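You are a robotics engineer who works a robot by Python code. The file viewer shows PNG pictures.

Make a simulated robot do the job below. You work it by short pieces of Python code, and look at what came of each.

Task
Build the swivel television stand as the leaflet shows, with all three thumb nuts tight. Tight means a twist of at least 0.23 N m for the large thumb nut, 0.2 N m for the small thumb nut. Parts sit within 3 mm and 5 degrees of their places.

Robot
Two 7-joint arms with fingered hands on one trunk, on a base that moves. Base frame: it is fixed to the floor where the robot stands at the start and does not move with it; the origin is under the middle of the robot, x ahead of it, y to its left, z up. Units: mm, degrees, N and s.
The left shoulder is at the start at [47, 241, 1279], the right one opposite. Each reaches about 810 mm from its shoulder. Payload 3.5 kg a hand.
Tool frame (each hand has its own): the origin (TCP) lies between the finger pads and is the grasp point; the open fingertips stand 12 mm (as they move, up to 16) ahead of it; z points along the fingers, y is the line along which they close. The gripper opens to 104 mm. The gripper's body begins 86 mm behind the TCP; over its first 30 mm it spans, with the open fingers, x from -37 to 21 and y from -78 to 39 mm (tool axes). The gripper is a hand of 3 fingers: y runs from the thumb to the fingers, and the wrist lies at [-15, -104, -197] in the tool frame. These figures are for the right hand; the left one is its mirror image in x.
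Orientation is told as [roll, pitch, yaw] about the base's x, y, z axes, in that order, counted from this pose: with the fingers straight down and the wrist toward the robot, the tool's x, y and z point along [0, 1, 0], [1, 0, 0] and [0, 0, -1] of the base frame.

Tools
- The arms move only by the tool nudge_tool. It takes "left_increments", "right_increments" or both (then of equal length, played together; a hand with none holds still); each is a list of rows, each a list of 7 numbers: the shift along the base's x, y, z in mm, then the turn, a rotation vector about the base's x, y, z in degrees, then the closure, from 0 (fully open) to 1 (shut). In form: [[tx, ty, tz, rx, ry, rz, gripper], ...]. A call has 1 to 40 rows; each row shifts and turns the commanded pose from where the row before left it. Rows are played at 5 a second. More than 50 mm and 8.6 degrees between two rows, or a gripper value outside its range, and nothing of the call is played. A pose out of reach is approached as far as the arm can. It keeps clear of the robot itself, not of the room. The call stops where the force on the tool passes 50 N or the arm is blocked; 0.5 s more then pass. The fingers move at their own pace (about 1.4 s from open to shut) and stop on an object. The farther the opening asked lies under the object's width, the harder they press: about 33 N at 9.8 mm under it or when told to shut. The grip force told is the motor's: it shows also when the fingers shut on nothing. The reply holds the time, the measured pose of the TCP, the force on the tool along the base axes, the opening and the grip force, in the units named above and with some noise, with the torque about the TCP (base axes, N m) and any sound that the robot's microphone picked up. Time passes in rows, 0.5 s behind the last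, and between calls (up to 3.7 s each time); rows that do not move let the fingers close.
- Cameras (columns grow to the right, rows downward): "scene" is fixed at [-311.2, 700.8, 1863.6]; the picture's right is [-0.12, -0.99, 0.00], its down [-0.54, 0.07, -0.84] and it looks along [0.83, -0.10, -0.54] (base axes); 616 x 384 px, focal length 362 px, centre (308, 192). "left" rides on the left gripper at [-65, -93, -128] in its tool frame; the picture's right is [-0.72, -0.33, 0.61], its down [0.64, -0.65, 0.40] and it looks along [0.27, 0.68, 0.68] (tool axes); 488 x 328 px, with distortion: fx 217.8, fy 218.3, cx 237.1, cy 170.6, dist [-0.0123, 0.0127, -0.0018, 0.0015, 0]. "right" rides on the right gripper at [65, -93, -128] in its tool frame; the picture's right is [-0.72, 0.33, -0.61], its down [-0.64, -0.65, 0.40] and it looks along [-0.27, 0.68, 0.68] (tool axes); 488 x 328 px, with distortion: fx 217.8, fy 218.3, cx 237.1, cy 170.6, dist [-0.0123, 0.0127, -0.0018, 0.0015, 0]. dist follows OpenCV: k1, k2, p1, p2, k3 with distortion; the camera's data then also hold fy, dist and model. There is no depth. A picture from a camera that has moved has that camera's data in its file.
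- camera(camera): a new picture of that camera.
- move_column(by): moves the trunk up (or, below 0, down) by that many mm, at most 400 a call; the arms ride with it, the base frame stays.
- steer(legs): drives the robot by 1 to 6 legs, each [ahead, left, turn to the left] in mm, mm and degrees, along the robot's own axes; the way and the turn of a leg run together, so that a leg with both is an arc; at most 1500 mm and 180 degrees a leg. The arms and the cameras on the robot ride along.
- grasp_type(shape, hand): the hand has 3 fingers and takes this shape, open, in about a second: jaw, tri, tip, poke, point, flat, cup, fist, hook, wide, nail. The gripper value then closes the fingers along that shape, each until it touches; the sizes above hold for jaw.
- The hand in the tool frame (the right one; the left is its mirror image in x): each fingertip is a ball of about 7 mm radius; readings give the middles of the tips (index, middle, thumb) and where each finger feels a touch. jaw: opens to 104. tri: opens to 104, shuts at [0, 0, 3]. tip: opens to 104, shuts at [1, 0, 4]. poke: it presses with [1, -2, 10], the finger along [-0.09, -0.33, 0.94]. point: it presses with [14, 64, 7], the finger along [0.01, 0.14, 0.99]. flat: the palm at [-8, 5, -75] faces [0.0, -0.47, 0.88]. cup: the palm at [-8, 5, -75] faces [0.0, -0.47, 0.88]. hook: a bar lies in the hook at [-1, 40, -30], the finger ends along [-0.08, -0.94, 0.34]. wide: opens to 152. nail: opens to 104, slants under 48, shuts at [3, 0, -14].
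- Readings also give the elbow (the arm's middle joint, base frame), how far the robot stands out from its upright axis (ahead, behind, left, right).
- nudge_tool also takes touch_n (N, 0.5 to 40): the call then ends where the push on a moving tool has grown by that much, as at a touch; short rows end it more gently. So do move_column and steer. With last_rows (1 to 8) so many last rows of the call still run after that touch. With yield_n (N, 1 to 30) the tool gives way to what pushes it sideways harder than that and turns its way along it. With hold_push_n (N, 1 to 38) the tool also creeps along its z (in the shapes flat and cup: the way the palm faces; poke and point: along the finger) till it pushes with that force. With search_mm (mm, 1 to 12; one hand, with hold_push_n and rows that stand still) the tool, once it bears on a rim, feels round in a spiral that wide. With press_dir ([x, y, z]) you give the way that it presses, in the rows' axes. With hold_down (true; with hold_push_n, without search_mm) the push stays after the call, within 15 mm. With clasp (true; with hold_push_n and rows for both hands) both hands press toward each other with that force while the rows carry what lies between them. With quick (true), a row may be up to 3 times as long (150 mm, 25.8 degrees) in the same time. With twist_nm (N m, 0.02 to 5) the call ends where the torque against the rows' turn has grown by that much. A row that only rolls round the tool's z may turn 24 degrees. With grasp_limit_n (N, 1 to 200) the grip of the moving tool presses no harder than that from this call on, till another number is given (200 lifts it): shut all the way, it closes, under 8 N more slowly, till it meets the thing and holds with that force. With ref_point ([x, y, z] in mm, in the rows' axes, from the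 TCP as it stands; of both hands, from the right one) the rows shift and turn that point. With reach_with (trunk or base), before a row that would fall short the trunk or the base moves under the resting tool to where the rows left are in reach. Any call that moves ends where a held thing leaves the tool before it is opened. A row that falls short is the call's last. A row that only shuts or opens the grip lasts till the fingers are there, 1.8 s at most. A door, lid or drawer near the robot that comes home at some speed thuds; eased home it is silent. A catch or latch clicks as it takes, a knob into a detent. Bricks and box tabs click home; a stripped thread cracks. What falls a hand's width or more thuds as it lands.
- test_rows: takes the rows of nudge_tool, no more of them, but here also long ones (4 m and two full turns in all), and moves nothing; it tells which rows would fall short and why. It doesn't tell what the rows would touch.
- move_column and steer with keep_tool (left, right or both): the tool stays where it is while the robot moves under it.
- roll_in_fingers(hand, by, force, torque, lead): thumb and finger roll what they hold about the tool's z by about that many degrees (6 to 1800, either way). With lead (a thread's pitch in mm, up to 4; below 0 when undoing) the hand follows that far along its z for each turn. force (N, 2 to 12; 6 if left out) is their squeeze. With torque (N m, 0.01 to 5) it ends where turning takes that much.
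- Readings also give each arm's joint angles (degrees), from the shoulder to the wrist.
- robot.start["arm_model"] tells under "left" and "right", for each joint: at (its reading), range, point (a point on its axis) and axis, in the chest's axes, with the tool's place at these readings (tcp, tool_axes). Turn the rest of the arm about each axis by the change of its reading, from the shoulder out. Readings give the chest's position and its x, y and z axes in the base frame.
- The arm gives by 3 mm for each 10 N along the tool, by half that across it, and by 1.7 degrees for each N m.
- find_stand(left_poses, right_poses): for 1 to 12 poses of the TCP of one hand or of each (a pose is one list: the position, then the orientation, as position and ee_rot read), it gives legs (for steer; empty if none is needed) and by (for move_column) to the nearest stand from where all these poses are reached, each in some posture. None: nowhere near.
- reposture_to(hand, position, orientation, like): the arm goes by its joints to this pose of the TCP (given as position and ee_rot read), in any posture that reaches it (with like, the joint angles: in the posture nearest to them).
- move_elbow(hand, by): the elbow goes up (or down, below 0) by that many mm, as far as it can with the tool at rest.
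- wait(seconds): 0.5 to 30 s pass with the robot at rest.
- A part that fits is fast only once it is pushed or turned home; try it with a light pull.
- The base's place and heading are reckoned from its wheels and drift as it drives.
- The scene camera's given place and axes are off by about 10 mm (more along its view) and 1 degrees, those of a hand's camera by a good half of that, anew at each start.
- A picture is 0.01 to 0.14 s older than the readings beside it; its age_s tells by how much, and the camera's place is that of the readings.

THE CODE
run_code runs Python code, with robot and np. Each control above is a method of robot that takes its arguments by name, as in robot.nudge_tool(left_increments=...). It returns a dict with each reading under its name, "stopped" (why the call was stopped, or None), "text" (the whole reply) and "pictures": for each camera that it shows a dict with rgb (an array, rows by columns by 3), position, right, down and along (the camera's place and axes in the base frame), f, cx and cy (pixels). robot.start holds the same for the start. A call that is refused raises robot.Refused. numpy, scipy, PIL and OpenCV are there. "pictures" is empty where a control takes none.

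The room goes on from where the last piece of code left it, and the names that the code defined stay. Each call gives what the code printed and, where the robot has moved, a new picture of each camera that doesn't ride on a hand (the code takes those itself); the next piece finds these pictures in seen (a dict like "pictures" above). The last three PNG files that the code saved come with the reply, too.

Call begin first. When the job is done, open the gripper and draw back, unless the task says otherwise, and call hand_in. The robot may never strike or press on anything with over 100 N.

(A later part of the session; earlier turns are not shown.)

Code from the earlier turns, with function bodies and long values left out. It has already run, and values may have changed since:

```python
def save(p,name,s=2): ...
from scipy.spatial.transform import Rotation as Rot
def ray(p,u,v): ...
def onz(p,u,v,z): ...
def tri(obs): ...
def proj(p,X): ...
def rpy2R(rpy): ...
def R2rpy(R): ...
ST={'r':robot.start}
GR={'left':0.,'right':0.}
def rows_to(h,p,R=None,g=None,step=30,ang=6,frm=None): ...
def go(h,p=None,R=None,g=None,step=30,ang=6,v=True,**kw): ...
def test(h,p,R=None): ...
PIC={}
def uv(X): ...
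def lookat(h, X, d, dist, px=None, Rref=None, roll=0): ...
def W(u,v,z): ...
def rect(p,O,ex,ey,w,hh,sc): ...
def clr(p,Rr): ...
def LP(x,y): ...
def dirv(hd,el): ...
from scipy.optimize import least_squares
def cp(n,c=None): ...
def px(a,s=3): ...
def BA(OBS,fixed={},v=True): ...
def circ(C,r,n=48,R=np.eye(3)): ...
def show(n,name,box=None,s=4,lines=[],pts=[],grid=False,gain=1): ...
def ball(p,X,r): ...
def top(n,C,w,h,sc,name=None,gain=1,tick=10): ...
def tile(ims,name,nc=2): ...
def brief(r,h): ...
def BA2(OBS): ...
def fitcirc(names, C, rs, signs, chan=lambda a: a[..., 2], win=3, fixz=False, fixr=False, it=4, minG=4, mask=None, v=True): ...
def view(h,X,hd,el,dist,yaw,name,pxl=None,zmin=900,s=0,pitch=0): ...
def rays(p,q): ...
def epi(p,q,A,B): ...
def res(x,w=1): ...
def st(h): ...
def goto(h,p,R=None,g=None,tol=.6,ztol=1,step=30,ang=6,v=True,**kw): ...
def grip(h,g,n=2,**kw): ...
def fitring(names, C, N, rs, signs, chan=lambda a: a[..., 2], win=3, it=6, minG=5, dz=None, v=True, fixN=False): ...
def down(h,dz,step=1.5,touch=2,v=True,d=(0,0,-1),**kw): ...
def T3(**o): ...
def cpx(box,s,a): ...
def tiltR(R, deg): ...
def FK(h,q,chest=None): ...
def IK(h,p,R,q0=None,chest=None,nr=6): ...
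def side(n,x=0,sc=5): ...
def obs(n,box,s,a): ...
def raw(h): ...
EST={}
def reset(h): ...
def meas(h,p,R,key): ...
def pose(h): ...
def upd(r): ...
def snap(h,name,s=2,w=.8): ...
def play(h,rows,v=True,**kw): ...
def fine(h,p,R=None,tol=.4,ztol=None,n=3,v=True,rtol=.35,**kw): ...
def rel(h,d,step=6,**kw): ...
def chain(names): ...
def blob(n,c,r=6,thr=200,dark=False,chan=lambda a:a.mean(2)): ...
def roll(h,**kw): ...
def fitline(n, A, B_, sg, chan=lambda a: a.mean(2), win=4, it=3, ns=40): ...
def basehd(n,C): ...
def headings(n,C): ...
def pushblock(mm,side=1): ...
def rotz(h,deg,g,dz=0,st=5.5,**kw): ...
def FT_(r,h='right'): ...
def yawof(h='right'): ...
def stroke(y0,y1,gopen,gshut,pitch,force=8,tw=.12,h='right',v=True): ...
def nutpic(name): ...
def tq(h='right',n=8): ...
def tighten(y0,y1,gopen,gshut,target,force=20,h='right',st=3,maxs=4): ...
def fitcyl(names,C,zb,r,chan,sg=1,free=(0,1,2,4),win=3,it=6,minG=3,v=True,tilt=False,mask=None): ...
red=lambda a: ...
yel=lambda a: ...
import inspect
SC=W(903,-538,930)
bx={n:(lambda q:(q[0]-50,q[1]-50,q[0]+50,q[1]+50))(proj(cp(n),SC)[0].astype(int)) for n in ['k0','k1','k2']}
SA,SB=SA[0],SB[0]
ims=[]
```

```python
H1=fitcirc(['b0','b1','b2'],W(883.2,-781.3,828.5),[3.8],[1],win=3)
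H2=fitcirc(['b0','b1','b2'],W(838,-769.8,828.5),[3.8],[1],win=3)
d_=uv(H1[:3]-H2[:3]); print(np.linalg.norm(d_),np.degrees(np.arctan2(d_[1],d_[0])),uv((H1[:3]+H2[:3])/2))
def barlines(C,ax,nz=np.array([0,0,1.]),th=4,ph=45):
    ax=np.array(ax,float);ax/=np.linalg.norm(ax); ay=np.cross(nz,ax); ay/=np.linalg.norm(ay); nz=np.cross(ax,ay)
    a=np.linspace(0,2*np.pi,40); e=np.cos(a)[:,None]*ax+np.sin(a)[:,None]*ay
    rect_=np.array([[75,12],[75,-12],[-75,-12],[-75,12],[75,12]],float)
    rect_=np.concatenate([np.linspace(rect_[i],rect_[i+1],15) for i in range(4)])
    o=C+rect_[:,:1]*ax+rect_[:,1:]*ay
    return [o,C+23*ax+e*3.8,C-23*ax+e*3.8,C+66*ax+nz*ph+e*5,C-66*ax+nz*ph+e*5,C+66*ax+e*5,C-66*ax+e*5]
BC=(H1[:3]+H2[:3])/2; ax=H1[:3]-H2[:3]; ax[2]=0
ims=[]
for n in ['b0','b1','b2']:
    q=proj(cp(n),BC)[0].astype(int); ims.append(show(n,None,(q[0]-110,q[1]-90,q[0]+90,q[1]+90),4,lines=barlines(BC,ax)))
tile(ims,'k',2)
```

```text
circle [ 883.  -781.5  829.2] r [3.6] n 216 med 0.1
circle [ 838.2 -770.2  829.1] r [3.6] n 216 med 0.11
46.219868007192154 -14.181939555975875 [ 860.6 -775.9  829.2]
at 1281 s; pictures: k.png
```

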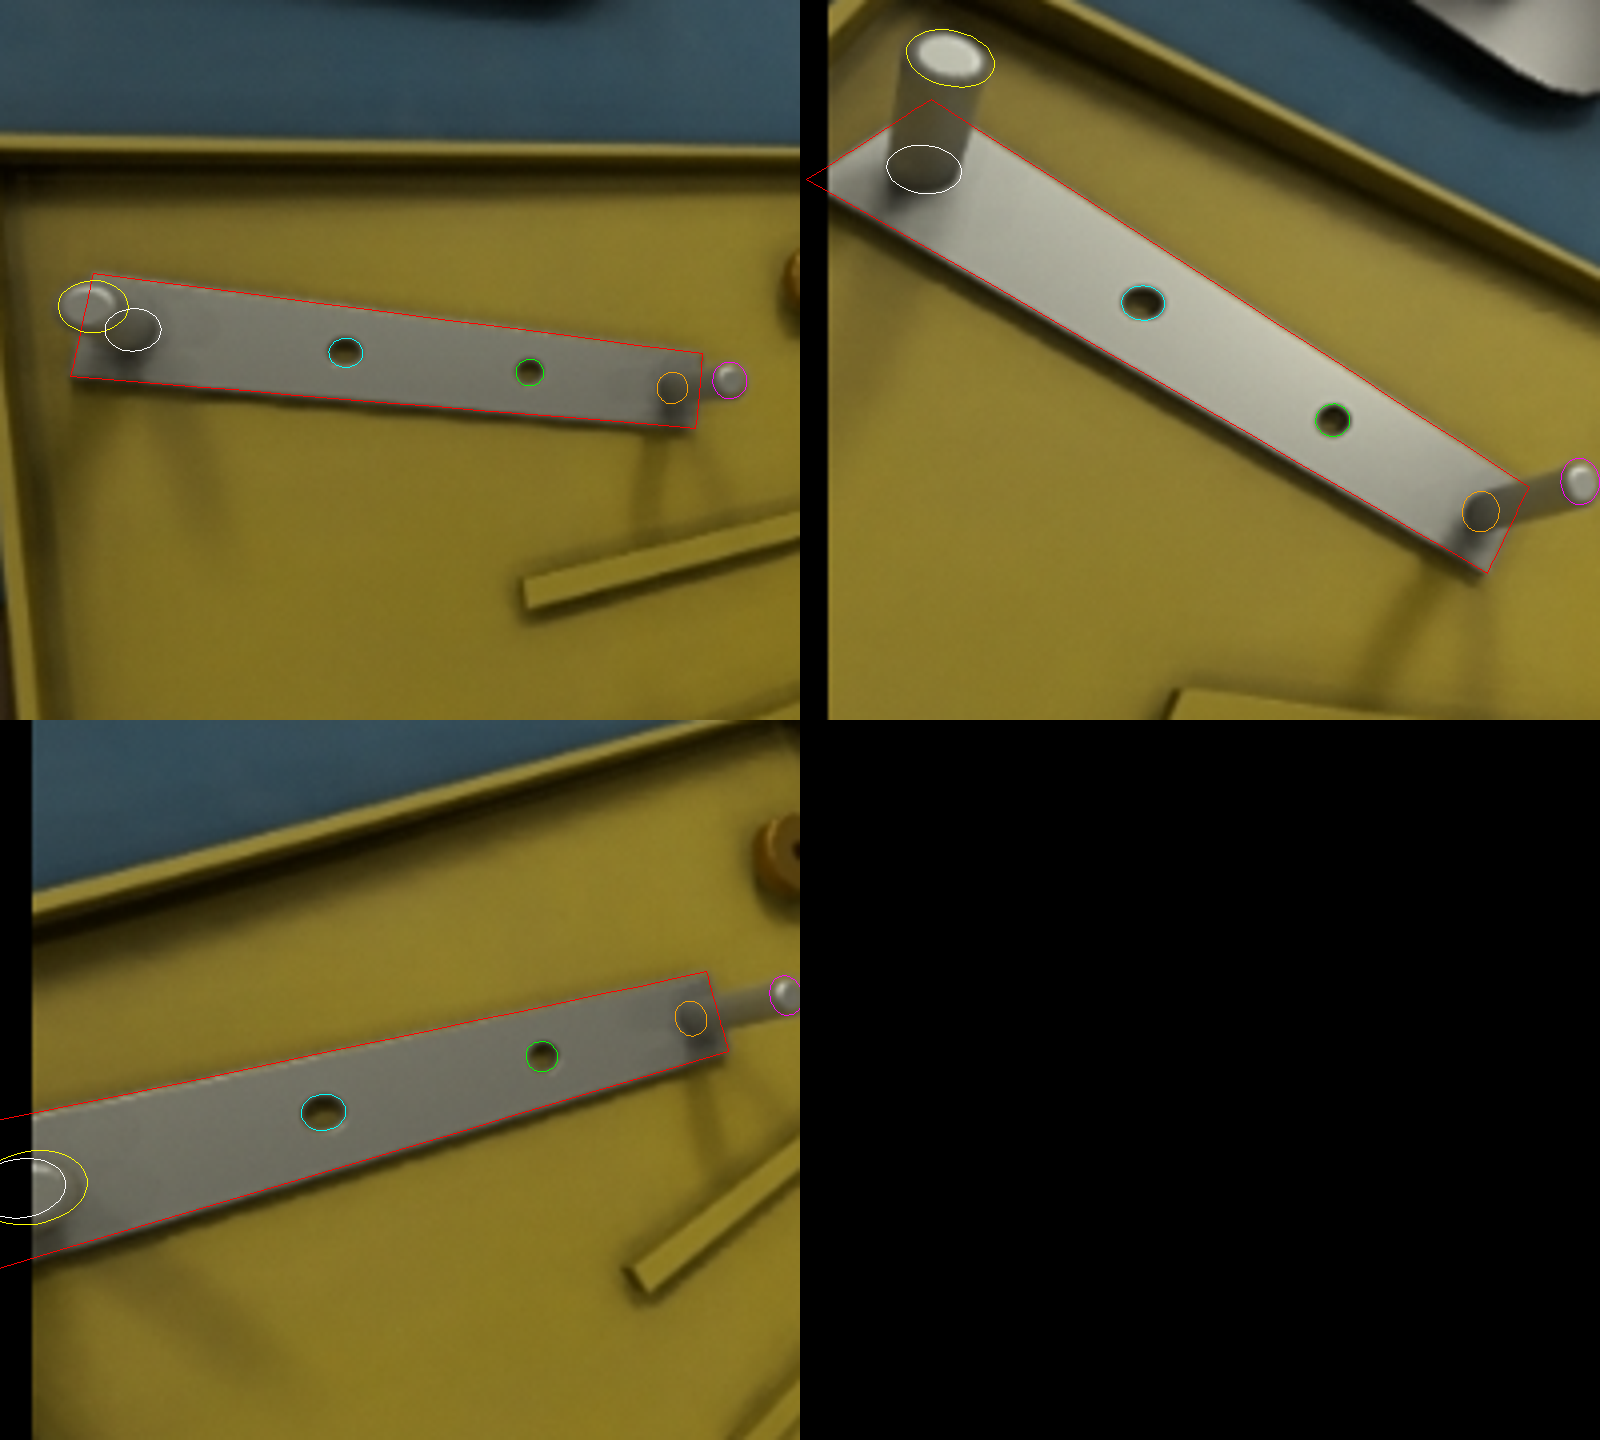

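```python
Rb=rpy2R([0,0,110.8])
p,R=pose('right'); print(uv(p),R2rpy(R))
go('right',W(900,-600,1020),rpy2R([0,0,60]),v=False)
goto('right',W(860.6,-775.9,960),Rb)
upd(robot.grasp_type(shape='nail',hand='right')); GR['right']=0
r=grip('right',.66,n=3)
print(r['right_joint angles'],r['right_elbow'])
```

```text
[ 925.4 -607.   972.7] [ 3.6  4.4 37.4]
right t 1285.5 uvz [ 860.4 -776.8  960.3] rot [0.4, 0.2, 110.8] F [0.3, 0.4, -0.6] T [-0.02, 0.02, -0.02] w 0.3 gf 0.1 stop None
   > right joints allow a turn about the tool's z of: [200.0, -120.0]
   fine 2 err [-0.1 -0.3  0.1]
right t 1288.6 uvz [ 860.4 -776.7  960.3] rot [0.4, 0.2, 110.8] F [1.0, -0.4, 0.1] T [-0.02, 0.0, 0.04] w 34.7 gf 0.0 stop None
   > left_mean force: [-0.07, 0.11, 0.16]
   > right_mean force: [-0.02, -0.01, 0.12]
   > right joints allow a turn about the tool's z of: [200.0, -120.0]
   tips [[2.5, 24.5, -12.6], [-9.2, -4.3, -47.3], [2.3, -25.5, -15.0]]
[85.3, 76.0, -83.5, 91.2, 121.8, -70.8, -71.4] [992.1, -412.5, 1187.0]
at 1289 s; pictures: scene
```

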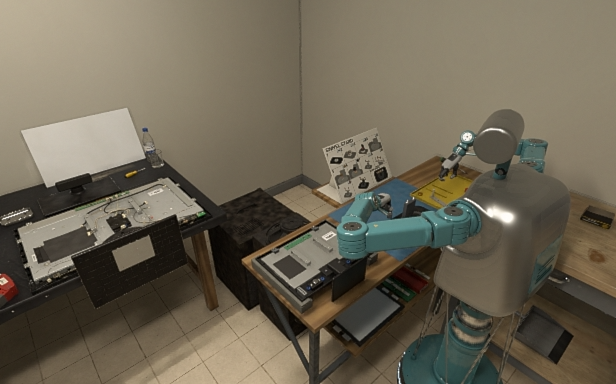

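```python
off=np.array([2.6,-.5,0])
Pg=np.r_[BC[:2],0]-Rb@off
goto('right',Pg+[0,0,880],Rb,step=20,v=False)
goto('right',Pg+[0,0,836],Rb,step=8,tol=.35,touch_n=5)
snap('right','g0',0); show('g0','g0',(60,80,360,328),4,lines=barlines(BC,ax))
```

```text
right t 1292.8 uvz [ 863.6 -776.9  835.9] rot [-0.2, 0.1, 110.8] F [0.0, 0.6, -0.3] T [0.01, -0.04, 0.01] w 34.7 gf 0.0 stop None
   > right joints allow a turn about the tool's z of: [40.0, -120.0]
   fine 1 err [ 0.1 -0.3 -0. ]
at 1294 s; pictures: scene, g0.png
```

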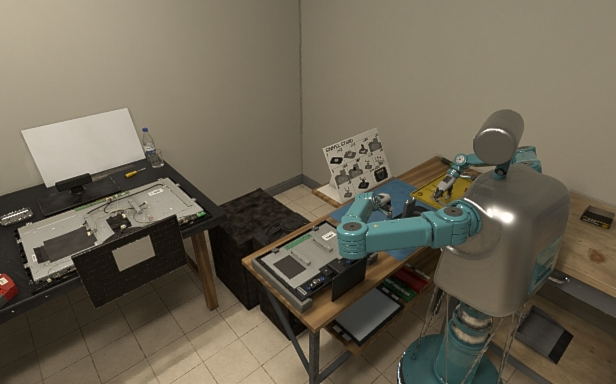

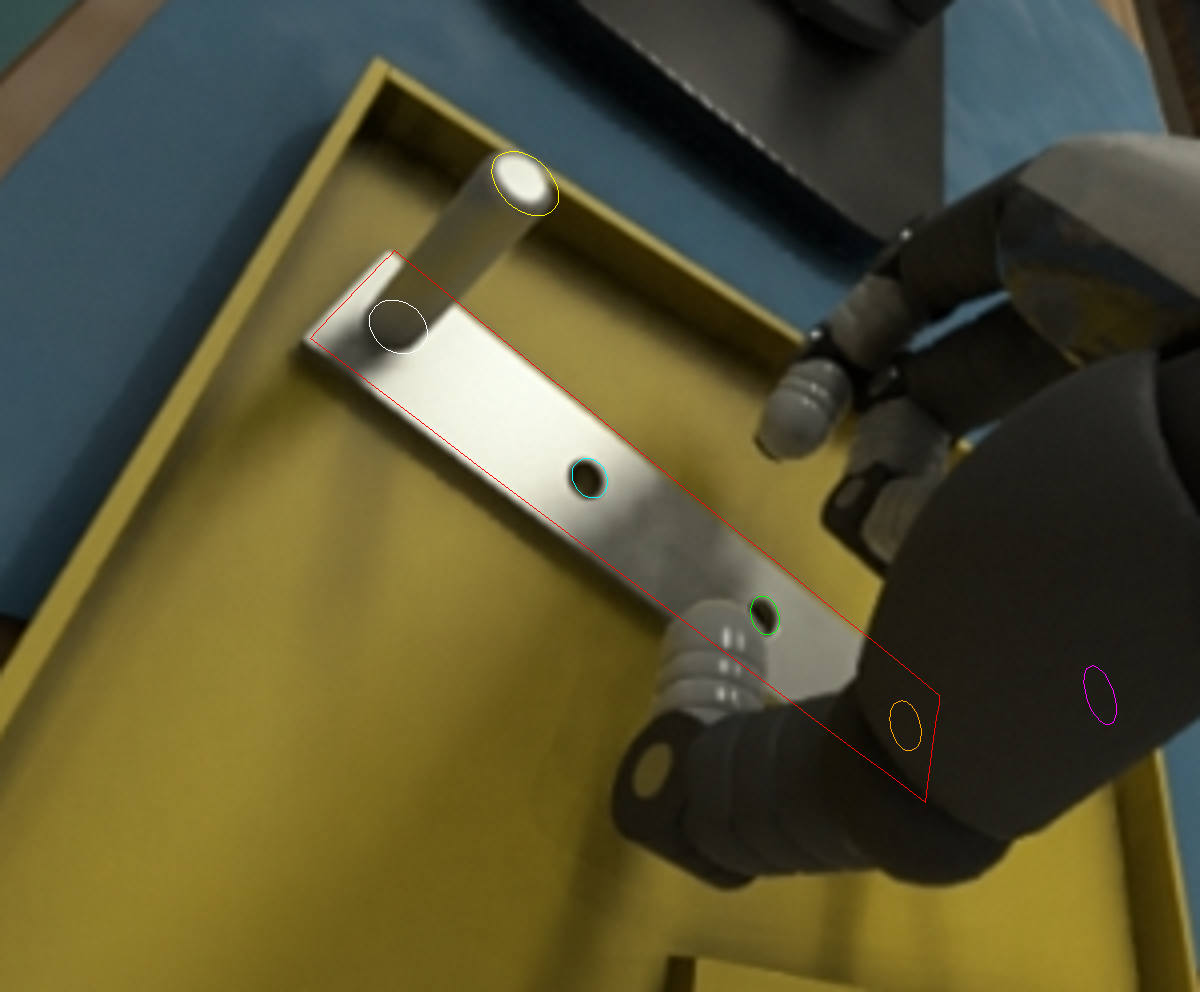

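```python
T0,F0=tq('right',6); print('zero',T0,F0)
r=down('right',14,2,2.5)
r=play('right',[[0,0,0,0,0,0,.66]]*8,hold_push_n=3)
r=play('right',[[0,0,0,0,0,0,1]]*7,hold_push_n=3,grasp_limit_n=10); print(r['right_fingertips'])
reset('right')
snap('right','g1',0); show('g1','g1',(60,80,360,328),4,lines=barlines(BC,ax))
```

```text
zero [-0. -0.  0.] [ 0.   0.1 -0. ]
right t 1298.5 uvz [ 862.8 -776.4  823.5] rot [-0.1, 0.2, 110.8] F [0.1, 0.1, -0.6] T [-0.01, 0.01, 0.0] w 34.7 gf 0.0 stop None
   > right joints allow a turn about the tool's z of: [40.0, -120.0]
right t 1300.4 uvz [ 862.8 -776.   818.4] rot [-0.2, 0.1, 110.8] F [-0.3, -0.3, 2.5] T [0.04, 0.04, 0.02] w 36.0 gf 0.0 stop None
   > left_mean force: [-0.14, 0.0, 0.12]
   > right_mean force: [-0.3, 0.08, 1.43]
   > right_touch: [[4.8, 21.0, -7.4], -, -]
   > right joints allow a turn about the tool's z of: [40.0, -120.0]
right t 1303.0 uvz [ 863.8 -777.4  819. ] rot [-0.2, 0.0, 110.9] F [-0.7, 0.9, 3.4] T [0.02, 0.01, 0.08] w 18.4 gf 10.1 stop None
   > left_mean force: [-0.18, 0.06, 0.23]
   > right_mean force: [0.63, 0.08, 3.44]
   > right_touch: [[-0.6, 11.7, -8.1], -, [-0.5, -13.2, -8.0]]
   > right joints allow a turn about the tool's z of: [40.0, -120.0]
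[[2.8, 15.9, -13.0], [-8.6, -3.5, -57.3], [2.1, -18.3, -16.0]]
at 1304 s; pictures: scene, g1.png
```

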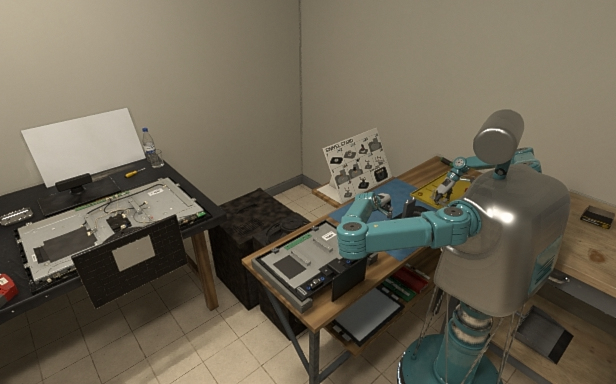

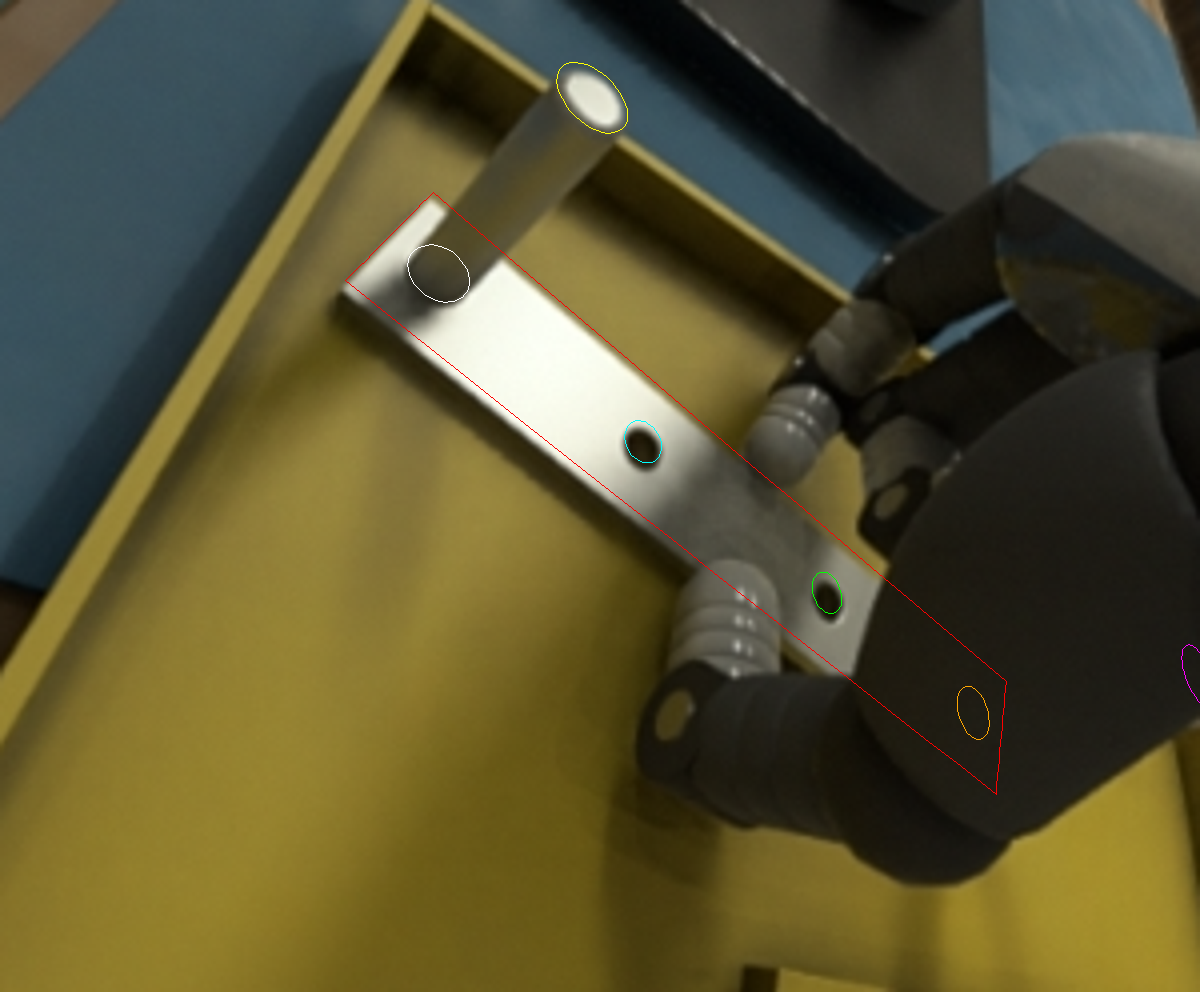

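```python
p0,R0=pose('right'); barT=R0.T@(BC-p0); axT=R0.T@(ax/np.linalg.norm(ax)); print(barT,axT)
r=rel('right',[0,0,9],step=3)
T,F=tq('right',6); print(T,F)
snap('right','g2',0); p,R=pose('right'); show('g2','g2',(60,80,360,328),4,lines=barlines(p+R@barT,R@axT))
```

```text
[  3.6   0.1 -10.9] [-1. -0.  0.]
right t 1304.7 uvz [ 863.8 -776.4  826.8] rot [-0.2, 0.0, 110.9] F [0.2, -0.4, -2.2] T [-0.01, -0.01, -0.02] w 17.4 gf 10.5 stop None
   > right_touch: [[-0.9, 11.8, -8.5], -, [-0.4, -12.8, -7.8]]
   > right joints allow a turn about the tool's z of: [40.0, -120.0]
[0. 0. 0.] [-0.  -0.1 -1.5]
at 1309 s; pictures: scene, g2.png
```

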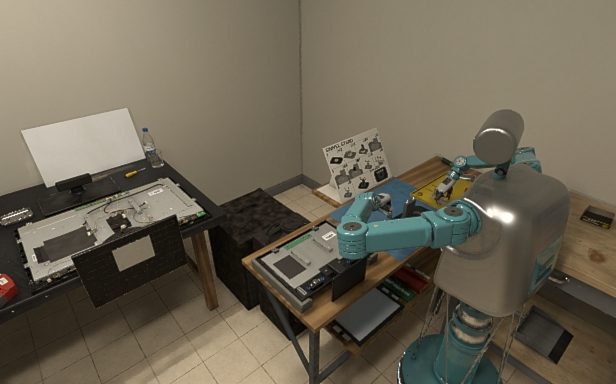

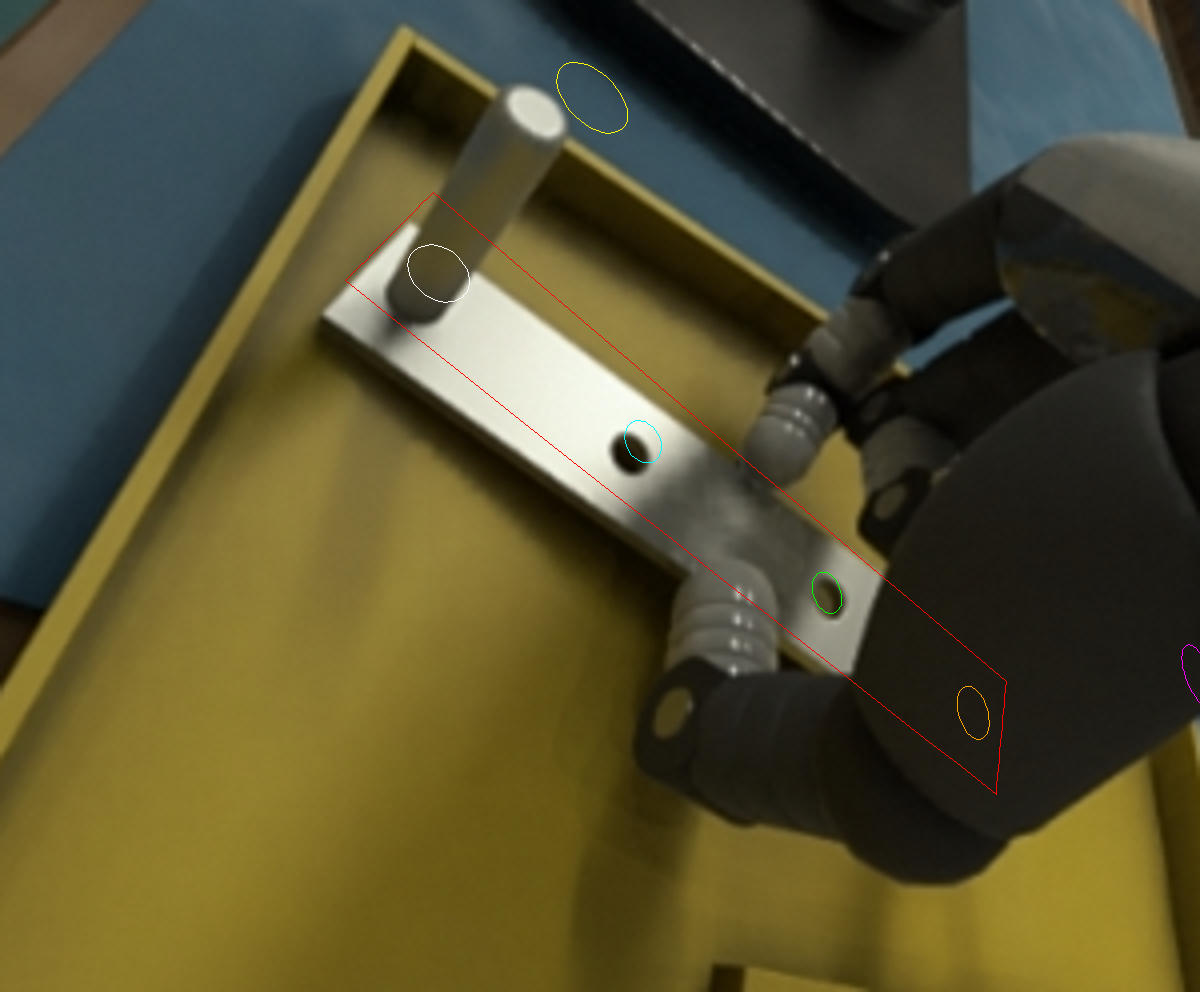

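```python
def barpnp(n,box,s,pts,C0,ax0,v=True):
    # model frame: x toward the visible end (tool +x), z up
    M={'h1':(23,0,0),'h2':(-23,0,0),'post':(66,0,45),'cL':(75,-12,0),'cR':(75,12,0)}
    ax0=np.array(ax0)/np.linalg.norm(ax0); ay=np.cross([0,0,1],ax0); ay/=np.linalg.norm(ay); R0=np.stack([ax0,ay,np.cross(ax0,ay)],1)
    X=np.array([M[k] for k in pts],float); q=np.array([cpx(box,s,a) for a in pts.values()]); cam=cp(n)
    f=lambda x:(proj(cam,x[:3]+X@(Rot.from_rotvec(x[3:]).as_matrix()@R0).T)-q).ravel()
    s_=least_squares(f,np.r_[C0,0,0,0]); Rm=Rot.from_rotvec(s_.x[3:]).as_matrix()@R0
    if v: print('C',uv(s_.x[:3]),'axis',np.round(uv(Rm[:,0]*100),1),'up',np.round(uv(Rm[:,2]*100),1),'res',np.round(s_.fun,2))
    return s_.x[:3],Rm
C_,Rm=barpnp('g2',(60,80),4,dict(h1=(630,454),h2=(830,598),post=(535,112),cL=(412,222),cR=(321,316)),p+R@barT,R[:,0])
print(R.T@(C_-p), R.T@Rm, 'end z',(C_+75*Rm[:,0])[2]-4)
C1_,Rm1=barpnp('g1',(60,80),4,dict(h1=(643,447),h2=(828,599),post=(593,100),cL=(432,199),cR=(343,289)),BC,R[:,0])
print(R0.T@(C1_-p0), R0.T@Rm1)
```

```text
C [ 675.7 -795.9  835.5] axis [-96.8  23.6  -9. ] up [-8.6  2.8 99.6] res [ 0.2  0.1  0.2  0.  -0.   0.3 -0.6  0.3  0.2 -0.8]
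[  3.7  -1.7 -10.5] [[ 1.  -0.   0.1]
 [-0.  -1.   0. ]
 [ 0.1 -0.  -1. ]] end z 824.7514770332942
C [ 860.8 -777.1  829.4] axis [-96.9  24.6  -0.5] up [ -0.1   1.9 100. ] res [ 0.   0.2  0.1 -0.1 -0.   0.2 -0.3  0.1  0.1 -0.4]
[  3.1  -1.  -11.1] [[ 1.  0.  0.]
 [ 0. -1.  0.]
 [ 0. -0. -1.]]
at 1309 s; pictures: none, as the robot has not moved
```

```python
print(uv(p),uv(pose('right')[0]),uv(np.array(ST['r']['right_position'])),uv(PIC['g2']['position']),uv(PIC['g1']['position']),uv(PIC['g2']['tcp'][0]))
```

```text
[ 679.7 -795.2  825. ] [ 679.7 -795.2  825. ] [ 864.  -776.3  826.7] [ 594.5 -869.1  954.2] [ 778.3 -850.3  947.4] [ 679.7 -795.2  825. ]
at 1309 s; pictures: none, as the robot has not moved
```

```python
print(EST['right'],uv(EST['right']['last']['c']),uv(EST['right']['last']['t']))
for i in range(3):
    r=robot.camera(camera='right'); pc=r['pictures']['right']; print(uv(np.array(pc['position'])),{k:v for k,v in pc.items() if k not in('rgb',)}); print(r['text'][:600])
```

```text
{'p': array([1012.9, -261.5,  825. ]), 'P': array([[0.5, 0. , 0. ],
       [0. , 0.5, 0. ],
       [0. , 0. , 0.5]]), 'R': array([[-0.9, -0.4,  0. ],
       [-0.4,  0.9, -0. ],
       [-0. , -0. , -1. ]]), 'Pr': np.float64(0.01495526799144215), 'last': {'t': array([1152.9, -140.5,  826.8]), 'c': array([1012.1, -262.1,  825. ])}} [ 678.7 -795.3  825. ] [ 863.8 -776.4  826.8]
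[ 777.2 -849.7  954.5] {'position': array([1124. , -250.3,  954.5]), 'right': array([0.6, 0.6, 0.6]), 'down': array([ 0.8, -0.4, -0.4]), 'along': array([ 0. ,  0.7, -0.7]), 'f': 217.8, 'cx': 237.1, 'cy': 170.6, 'fy': 218.3, 'dist': array([-0.,  0., -0.,  0.,  0.]), 'model': 'radial', 'age_s': 0.087}
taken
[ 777.2 -849.7  954.5] {'position': array([1124. , -250.3,  954.5]), 'right': array([0.6, 0.6, 0.6]), 'down': array([ 0.8, -0.4, -0.4]), 'along': array([ 0. ,  0.7, -0.7]), 'f': 217.8, 'cx': 237.1, 'cy': 170.6, 'fy': 218.3, 'dist': array([-0.,  0., -0.,  0.,  0.]), 'model': 'radial', 'age_s': 0.087}
taken
[ 777.2 -849.7  954.5] {'position': array([1124. , -250.3,  954.5]), 'right': array([0.6, 0.6, 0.6]), 'down': array([ 0.8, -0.4, -0.4]), 'along': array([ 0. ,  0.7, -0.7]), 'f': 217.8, 'cx': 237.1, 'cy': 170.6, 'fy': 218.3, 'dist': array([-0.,  0., -0.,  0.,  0.]), 'model': 'radial', 'age_s': 0.087}
taken
at 1309 s; pictures: none, as the robot has not moved
```

```python
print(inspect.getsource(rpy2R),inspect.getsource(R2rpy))
Rg1=R0.copy()
R0=np.array([[0,1,0],[1,0,0],[0,0,-1.]])
import types,dis,builtins
G=globals(); used={}
def names(co):
    s={i.argval for i in dis.get_instructions(co) if i.opname=='LOAD_GLOBAL'}
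    for c in co.co_consts:
        if isinstance(c,types.CodeType): s|=names(c)
    return s
for k,f in list(G.items()):
    if isinstance(f,types.FunctionType) and f.__globals__ is G:
        for nm in names(f.__code__):
            if nm in G and not isinstance(G[nm],(types.FunctionType,types.ModuleType,type)): used.setdefault(nm,[]).append(k)
for k,v in used.items(): print(k,type(G[k]).__name__,v[:6])
print([k for k,f in G.items() if isinstance(f,types.FunctionType) and f.__globals__ is G])
upd(robot.wait(seconds=.5)); reset('right'); reset('left'); print(uv(pose('right')[0]),R2rpy(pose('right')[1]),uv(pose('left')[0]),R2rpy(pose('left')[1]))
```

```text
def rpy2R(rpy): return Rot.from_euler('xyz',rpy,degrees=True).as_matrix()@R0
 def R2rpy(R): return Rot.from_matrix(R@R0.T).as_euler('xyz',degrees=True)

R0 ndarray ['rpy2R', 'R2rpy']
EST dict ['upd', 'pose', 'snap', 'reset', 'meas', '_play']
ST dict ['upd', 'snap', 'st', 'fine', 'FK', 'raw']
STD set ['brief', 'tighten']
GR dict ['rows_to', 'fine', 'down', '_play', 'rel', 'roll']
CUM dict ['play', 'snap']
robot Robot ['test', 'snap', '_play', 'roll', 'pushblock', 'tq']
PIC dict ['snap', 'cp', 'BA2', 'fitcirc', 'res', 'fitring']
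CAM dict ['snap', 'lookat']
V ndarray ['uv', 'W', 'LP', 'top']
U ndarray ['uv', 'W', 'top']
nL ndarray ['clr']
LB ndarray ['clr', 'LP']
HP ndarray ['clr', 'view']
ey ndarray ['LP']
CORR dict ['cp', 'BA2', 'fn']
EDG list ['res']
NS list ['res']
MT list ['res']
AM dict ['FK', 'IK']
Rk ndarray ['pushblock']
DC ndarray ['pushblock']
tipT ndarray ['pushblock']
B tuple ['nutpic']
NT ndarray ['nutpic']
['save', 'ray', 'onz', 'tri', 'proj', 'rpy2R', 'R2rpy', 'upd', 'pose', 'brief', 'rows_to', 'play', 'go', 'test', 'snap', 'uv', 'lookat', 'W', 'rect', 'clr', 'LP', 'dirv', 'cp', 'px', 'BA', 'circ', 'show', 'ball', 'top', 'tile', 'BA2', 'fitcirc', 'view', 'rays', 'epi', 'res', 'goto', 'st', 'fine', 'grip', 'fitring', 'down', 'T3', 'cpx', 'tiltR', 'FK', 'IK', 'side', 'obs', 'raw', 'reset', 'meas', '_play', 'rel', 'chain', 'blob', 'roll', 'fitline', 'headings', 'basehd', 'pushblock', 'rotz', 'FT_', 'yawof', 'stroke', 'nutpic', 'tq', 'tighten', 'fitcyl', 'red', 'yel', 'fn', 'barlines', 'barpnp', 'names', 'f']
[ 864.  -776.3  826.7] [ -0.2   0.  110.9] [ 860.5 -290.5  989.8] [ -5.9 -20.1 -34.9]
at 1309 s; pictures: scene
```

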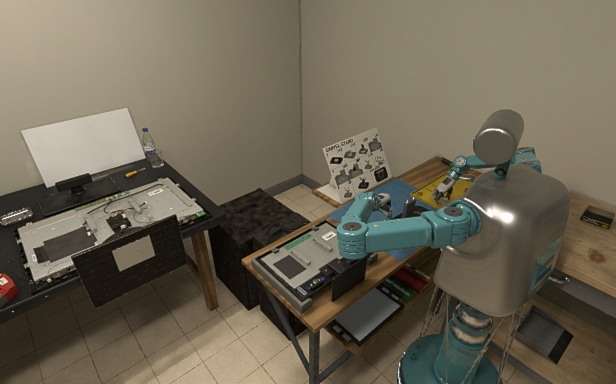

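```python
def rpy2R(rpy,_R0=R0.copy()): return Rot.from_euler('xyz',rpy,degrees=True).as_matrix()@_R0
def R2rpy(R,_R0=R0.copy()): return Rot.from_matrix(R@_R0.T).as_euler('xyz',degrees=True)
r=down('right',8.5,1.2,2.5)
r=play('right',[[0,0,0,0,0,0,.9],[0,0,0,0,0,0,.8],[0,0,0,0,0,0,.72],[0,0,0,0,0,0,.66],[0,0,0,0,0,0,.66],[0,0,0,0,0,0,.66]])
rel('right',[0,0,10],step=3,touch_n=4,v=False)
rel('right',[0,0,100],step=15)
snap('right','g3',0); show('g3','g3',None,2,lines=barlines(BC,ax))
```

```text
right t 1311.6 uvz [ 863.7 -776.   820.3] rot [-0.2, 0.0, 110.9] F [-0.5, 0.2, 1.5] T [-0.08, 0.03, 0.01] w 17.8 gf 10.4 stop stopped in row 8 (right hand): the force on the tool changed by as much as was asked; the commanded pose now lies on the row's line, as far along as the tool got
   > right_touch: [[-0.7, 11.3, -8.0], -, [0.3, -13.2, -7.7]]
   > right joints allow a turn about the tool's z of: [40.0, -120.0]
   > stopped in row 8 (right hand): the force on the tool changed by as much as was asked; the commanded pose now lies on the row's line, as far along as the tool got
right t 1313.7 uvz [ 863.7 -776.   820. ] rot [-0.2, 0.0, 110.9] F [0.7, -0.2, 1.2] T [0.02, -0.01, 0.0] w 34.2 gf 0.0 stop None
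   > left_mean force: [0.0, -0.1, 0.24]
   > right_mean force: [0.0, -0.1, 0.45]
   > right joints allow a turn about the tool's z of: [40.0, -120.0]
right t 1316.8 uvz [ 861.9 -776.4  930.4] rot [-0.2, 0.0, 110.9] F [-0.1, 0.0, 0.6] T [-0.01, 0.01, 0.0] w 34.2 gf 0.0 stop None
   > right joints allow a turn about the tool's z of: [200.0, -120.0]
at 1318 s; pictures: scene, g3.png
```

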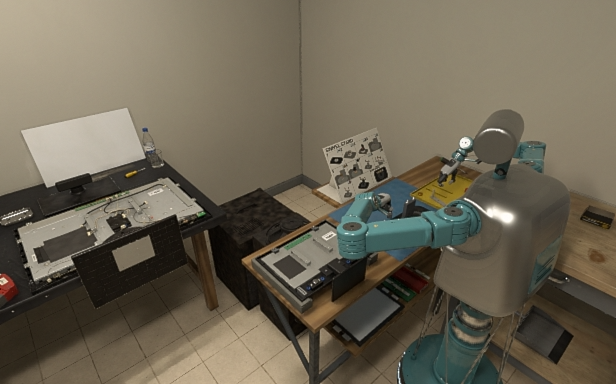

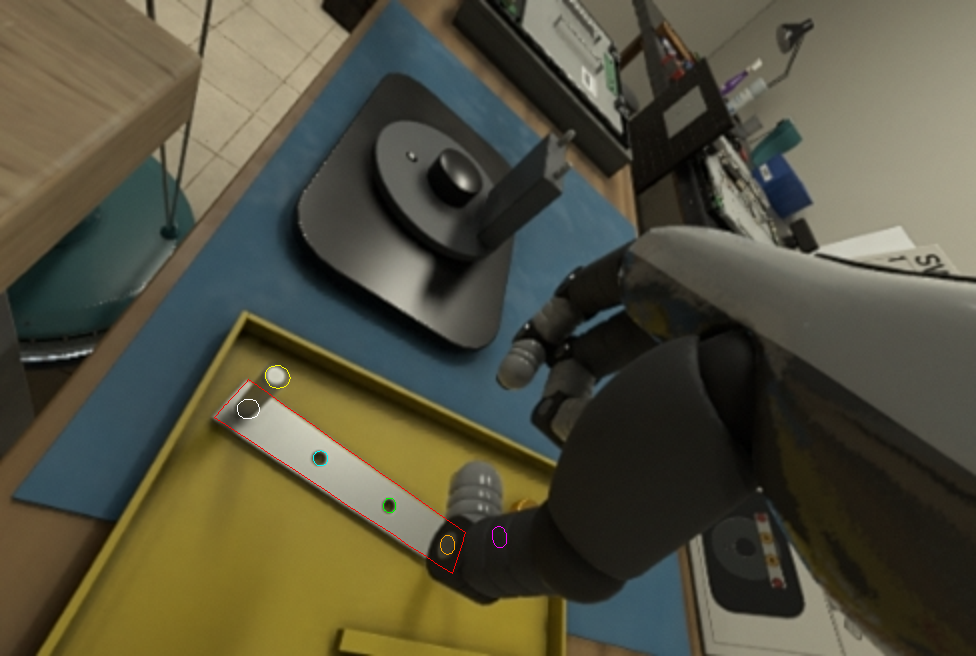

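```python
view('right',W(861,-777,828),100,60,170,110,'b1',zmin=915,s=0)
view('right',W(861,-777,828),60,80,200,80,'b0',zmin=920,s=0)
view('right',W(861,-777,828),30,65,180,50,'b2',zmin=920,s=0)
def measbar():
    H1=fitcirc(['b0','b1','b2'],W(883.2,-782,829),[3.6],[1],win=3)
    H2=fitcirc(['b0','b1','b2'],W(838,-770.8,829),[3.6],[1],win=3)
    d_=uv(H1[:3]-H2[:3]); hd=np.degrees(np.arctan2(d_[1],d_[0])); print(np.linalg.norm(d_),hd,uv((H1[:3]+H2[:3])/2))
    a_=H1[:3]-H2[:3]; a_[2]=0
    return (H1[:3]+H2[:3])/2,a_/np.linalg.norm(a_),hd
BC,ax,hd_=measbar()
Rw=rpy2R([0,0,35+hd_])
goto('right',BC+[0,0,110],Rw)
upd(robot.grasp_type(shape='wide',hand='right')); GR['right']=0
r=grip('right',0,n=3); print(r['right_joint angles'],r['right_elbow'])
snap('right','g4',0); show('g4','g4',None,2,lines=barlines(BC,ax))
```

```text
circle [ 882.9 -780.9  828.6] r [3.5] n 216 med 0.2
circle [ 838.  -769.6  828.9] r [3.6] n 216 med 0.2
46.276933648298495 -14.198736993854453 [ 860.5 -775.3  828.8]
right t 1326.1 uvz [ 860.1 -775.4  939.3] rot [0.2, 0.0, 20.9] F [-0.6, -0.2, -0.9] T [-0.01, -0.02, 0.01] w 34.2 gf 0.1 stop None
   > right joints allow a turn about the tool's z of: [110.0, -210.0]
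   fine 1 err [-0.1 -0.1  0.2]
right t 1327.8 uvz [ 859.9 -775.6  939.2] rot [0.2, 0.0, 20.9] F [0.0, 0.2, 0.7] T [-0.02, -0.01, -0.01] w 151.9 gf 0.0 stop None
   > left_mean force: [-0.36, -0.03, 0.0]
   > right_mean force: [-0.13, -0.04, -0.15]
   > right joints allow a turn about the tool's z of: [110.0, -210.0]
   tips [[5.9, 81.6, -13.4], [-10.7, 82.7, -13.1], [0.7, -84.1, -15.1]]
[83.7, 85.2, -89.7, 127.7, 47.1, -60.8, 65.7] [957.8, -449.8, 1188.6]
at 1329 s; pictures: scene, g4.png
```

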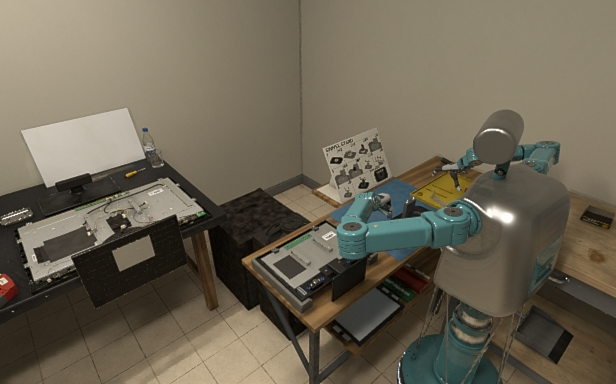

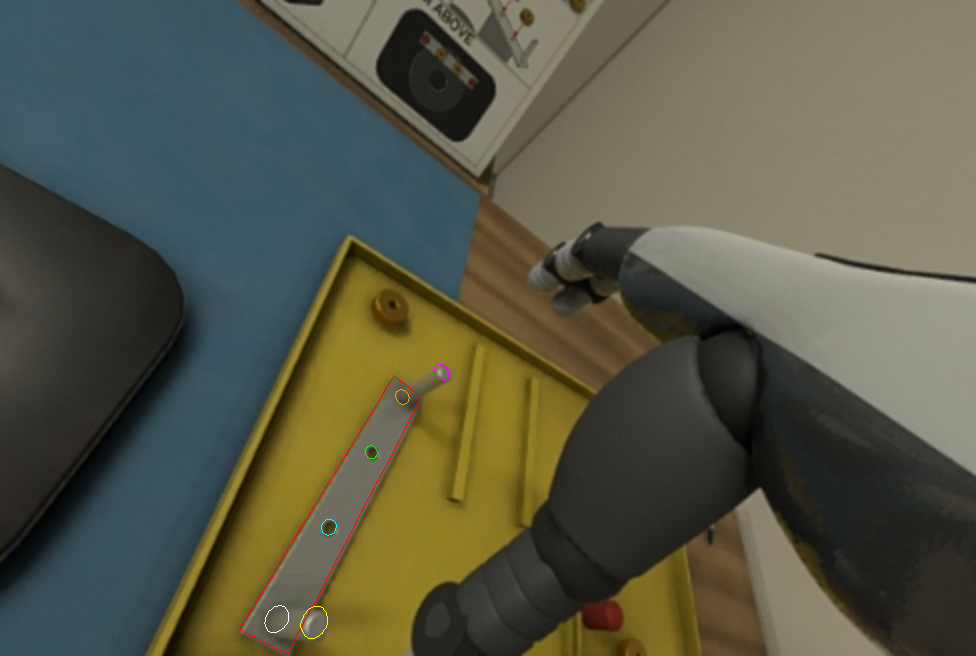

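```python
Rw=rpy2R([0,0,35+hd_+1.0])
Pg=np.r_[BC[:2],0]-Rw@np.array([-.85,.5,0])
goto('right',Pg+[0,0,875],Rw,step=15,tol=.4)
r=down('right',20,2.5,2.5)
fine('right',Pg+[0,0,855],Rw,tol=.4,ztol=1)
snap('right','g4',0); show('g4','g4',None,2,lines=barlines(BC,ax))
snap('left','l0',2)
```

```text
right t 1331.1 uvz [ 860.7 -774.2  875.9] rot [-0.1, -0.2, 22.1] F [0.3, 0.2, 0.3] T [0.0, 0.01, 0.01] w 151.9 gf 0.0 stop None
   > right joints allow a turn about the tool's z of: [120.0, -30.0]
   fine 2 err [0.2 0.  0.3]
right t 1333.4 uvz [ 859.9 -772.5  858.4] rot [-0.1, 0.0, 22.0] F [-0.4, 0.7, 0.9] T [-0.04, 0.05, -0.02] w 151.9 gf 0.0 stop stopped in row 8 (right hand): the force on the tool changed by as much as was asked; the commanded pose now lies on the row's line, as far along as the tool got
   > right_touch: [-, -, [-1.3, -67.2, -17.5]]
   > right joints allow a turn about the tool's z of: [120.0, -30.0]
   > stopped in row 8 (right hand): the force on the tool changed by as much as was asked; the commanded pose now lies on the row's line, as far along as the tool got
right t 1334.3 uvz [ 859.4 -774.4  856.5] rot [-0.1, 0.3, 22.0] F [-1.6, 0.2, 5.6] T [-0.13, 0.27, -0.06] w 151.9 gf 0.2 stop None
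   > right_touch: [-, -, [-0.6, -67.8, -18.1]]
   > right joints allow a turn about the tool's z of: [120.0, -30.0]
   fine 1 err [-0.2 -0.   0.8]
at 1336 s; pictures: scene, g4.png, l0.png
```

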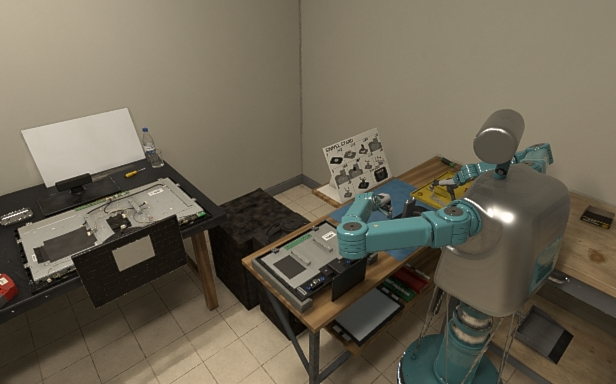

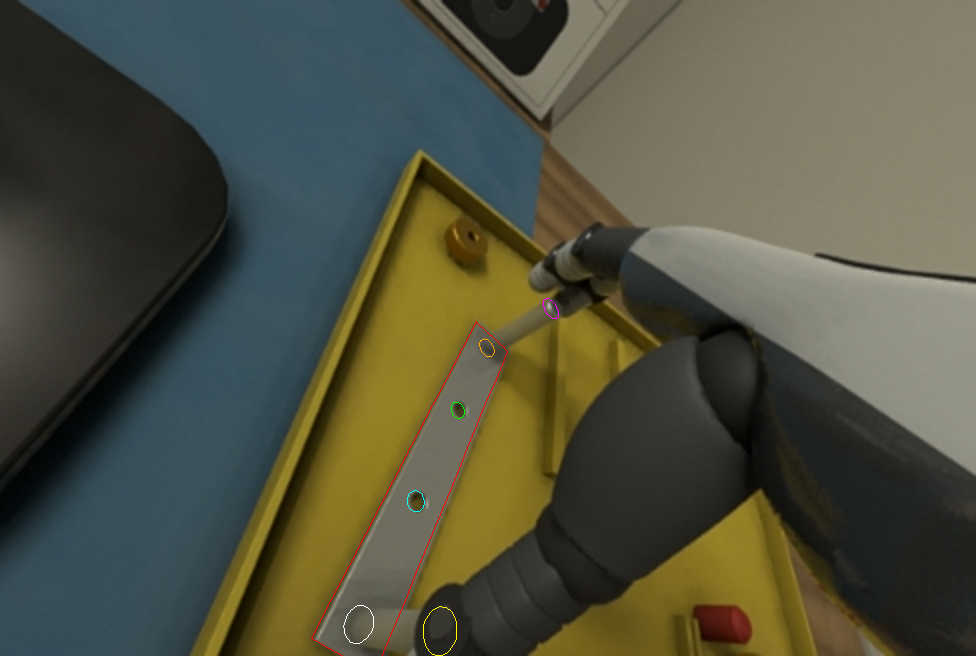

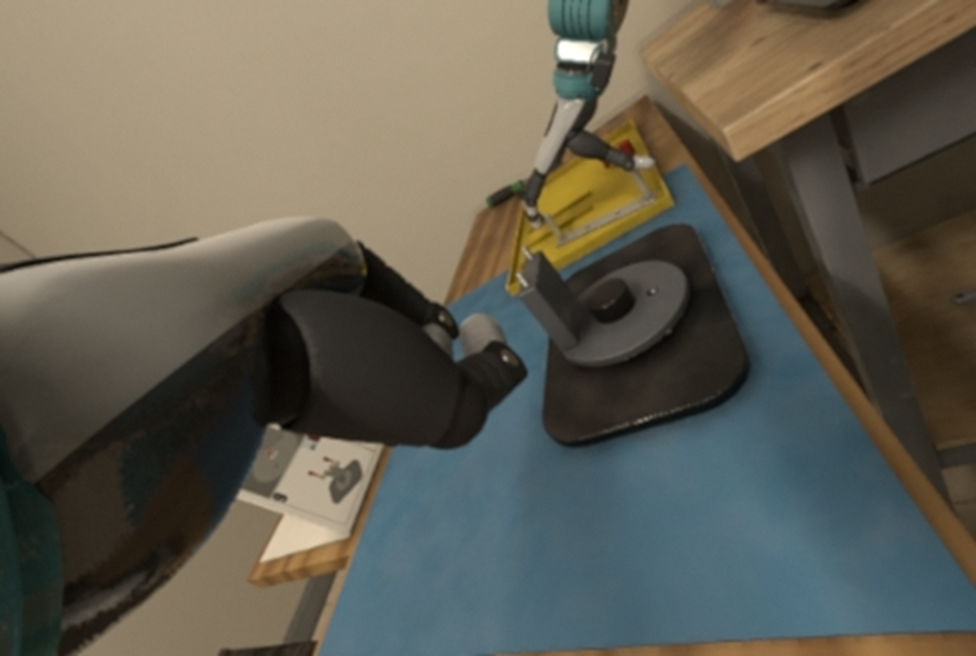

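```python
rel('right',[0,0,12],step=3,v=False); rel('right',[0,0,80],step=15,v=False)
upd(robot.grasp_type(shape='nail',hand='right')); GR['right']=0
r=grip('right',.66,n=3,v=False)
view('right',W(861,-777,828),30,65,180,50,'b2',zmin=920,s=0)
view('right',W(915,-860,828),50,80,220,70,'r0',zmin=920,s=0)
view('right',W(861,-777,828),60,80,200,80,'b0',zmin=920,s=0)
view('right',W(861,-777,828),100,60,170,110,'b1',zmin=915,s=0)
BC,ax,hd_=measbar()
top('r0',W(895,-850,832.7),280,260,3.5,'r0t',gain=1.2)
```

```text
tips [[2.1, 24.9, -14.0], [-8.0, -4.1, -46.7], [0.9, -26.2, -14.9]]
circle [ 883.4 -781.7  830.8] r [3.5] n 216 med 0.31
circle [ 838.7 -771.4  831. ] r [3.5] n 216 med 0.31
45.8420016240121 -12.926635548075097 [ 861.1 -776.6  830.9]
at 1351 s; pictures: scene, r0t.png
```

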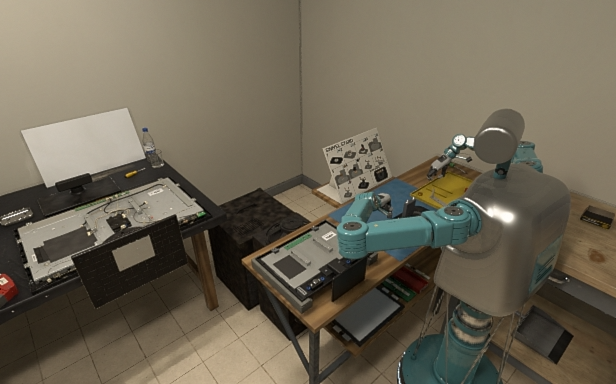

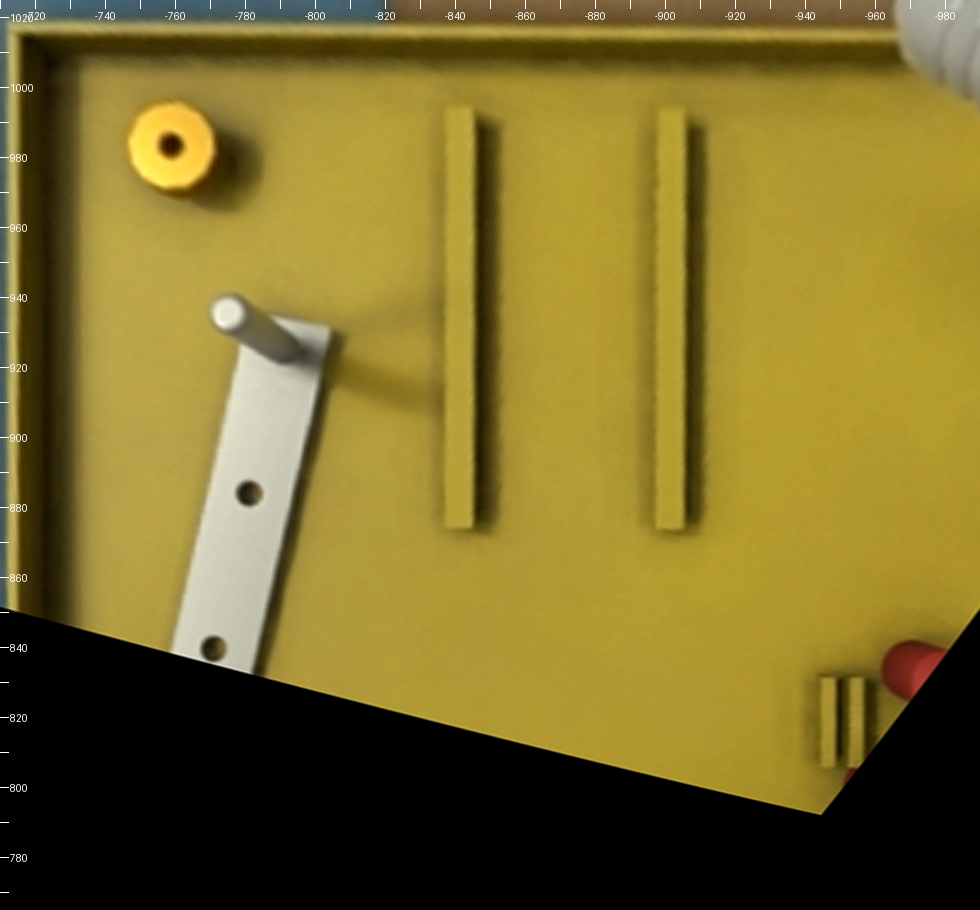

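```python
BC=W(860.7,-775.8,829); 
Rb=rpy2R([0,0,35-13.2+90])
Pg=np.r_[BC[:2],0]-Rb@np.array([-.5,-.6,0])
goto('right',Pg+[0,0,900],Rb,step=20,v=False)
goto('right',Pg+[0,0,832],Rb,step=8,tol=.35,touch_n=5)
def barT_fit(n,C0,ax0,z=None):
    ax0=np.array(ax0)/np.linalg.norm(ax0)
    Hs=[fitcirc([n],C0+s_*23*ax0,[3.6],[1],win=3.5,fixz=True,v=False)[:3] for s_ in (1,-1)]
    tp,tR=PIC[n]['tcp']; c=(Hs[0]+Hs[1])/2; a=Hs[0]-Hs[1]; aT=tR.T@a
    print('centre uv',uv(c),'tool',tR.T@(c-tp),'len %.1f'%np.linalg.norm(a),'axis in tool %.2f'%np.degrees(np.arctan(aT[1]/aT[0])),'hd',np.degrees(np.arctan2(*uv(a)[1::-1])).round(2))
    return c,a/np.linalg.norm(a)
snap('right','g0',0); c_,a_=barT_fit('g0',BC,ax); show('g0','g0',(60,80,360,328),4,lines=barlines(c_,a_))
```

```text
right t 1356.0 uvz [ 859.7 -774.6  832.6] rot [0.0, 0.0, 111.9] F [0.3, 0.0, 0.0] T [0.02, 0.0, 0.02] w 35.6 gf 0.1 stop None
   > right joints allow a turn about the tool's z of: [40.0, -120.0]
   fine 1 err [-0.3  0.2  0.2]
centre uv [ 861.4 -777.8  829. ] tool [-1.9 -2.6  3.3] len 46.6 axis in tool 0.33 hd -13.39
at 1357 s; pictures: scene, g0.png
```

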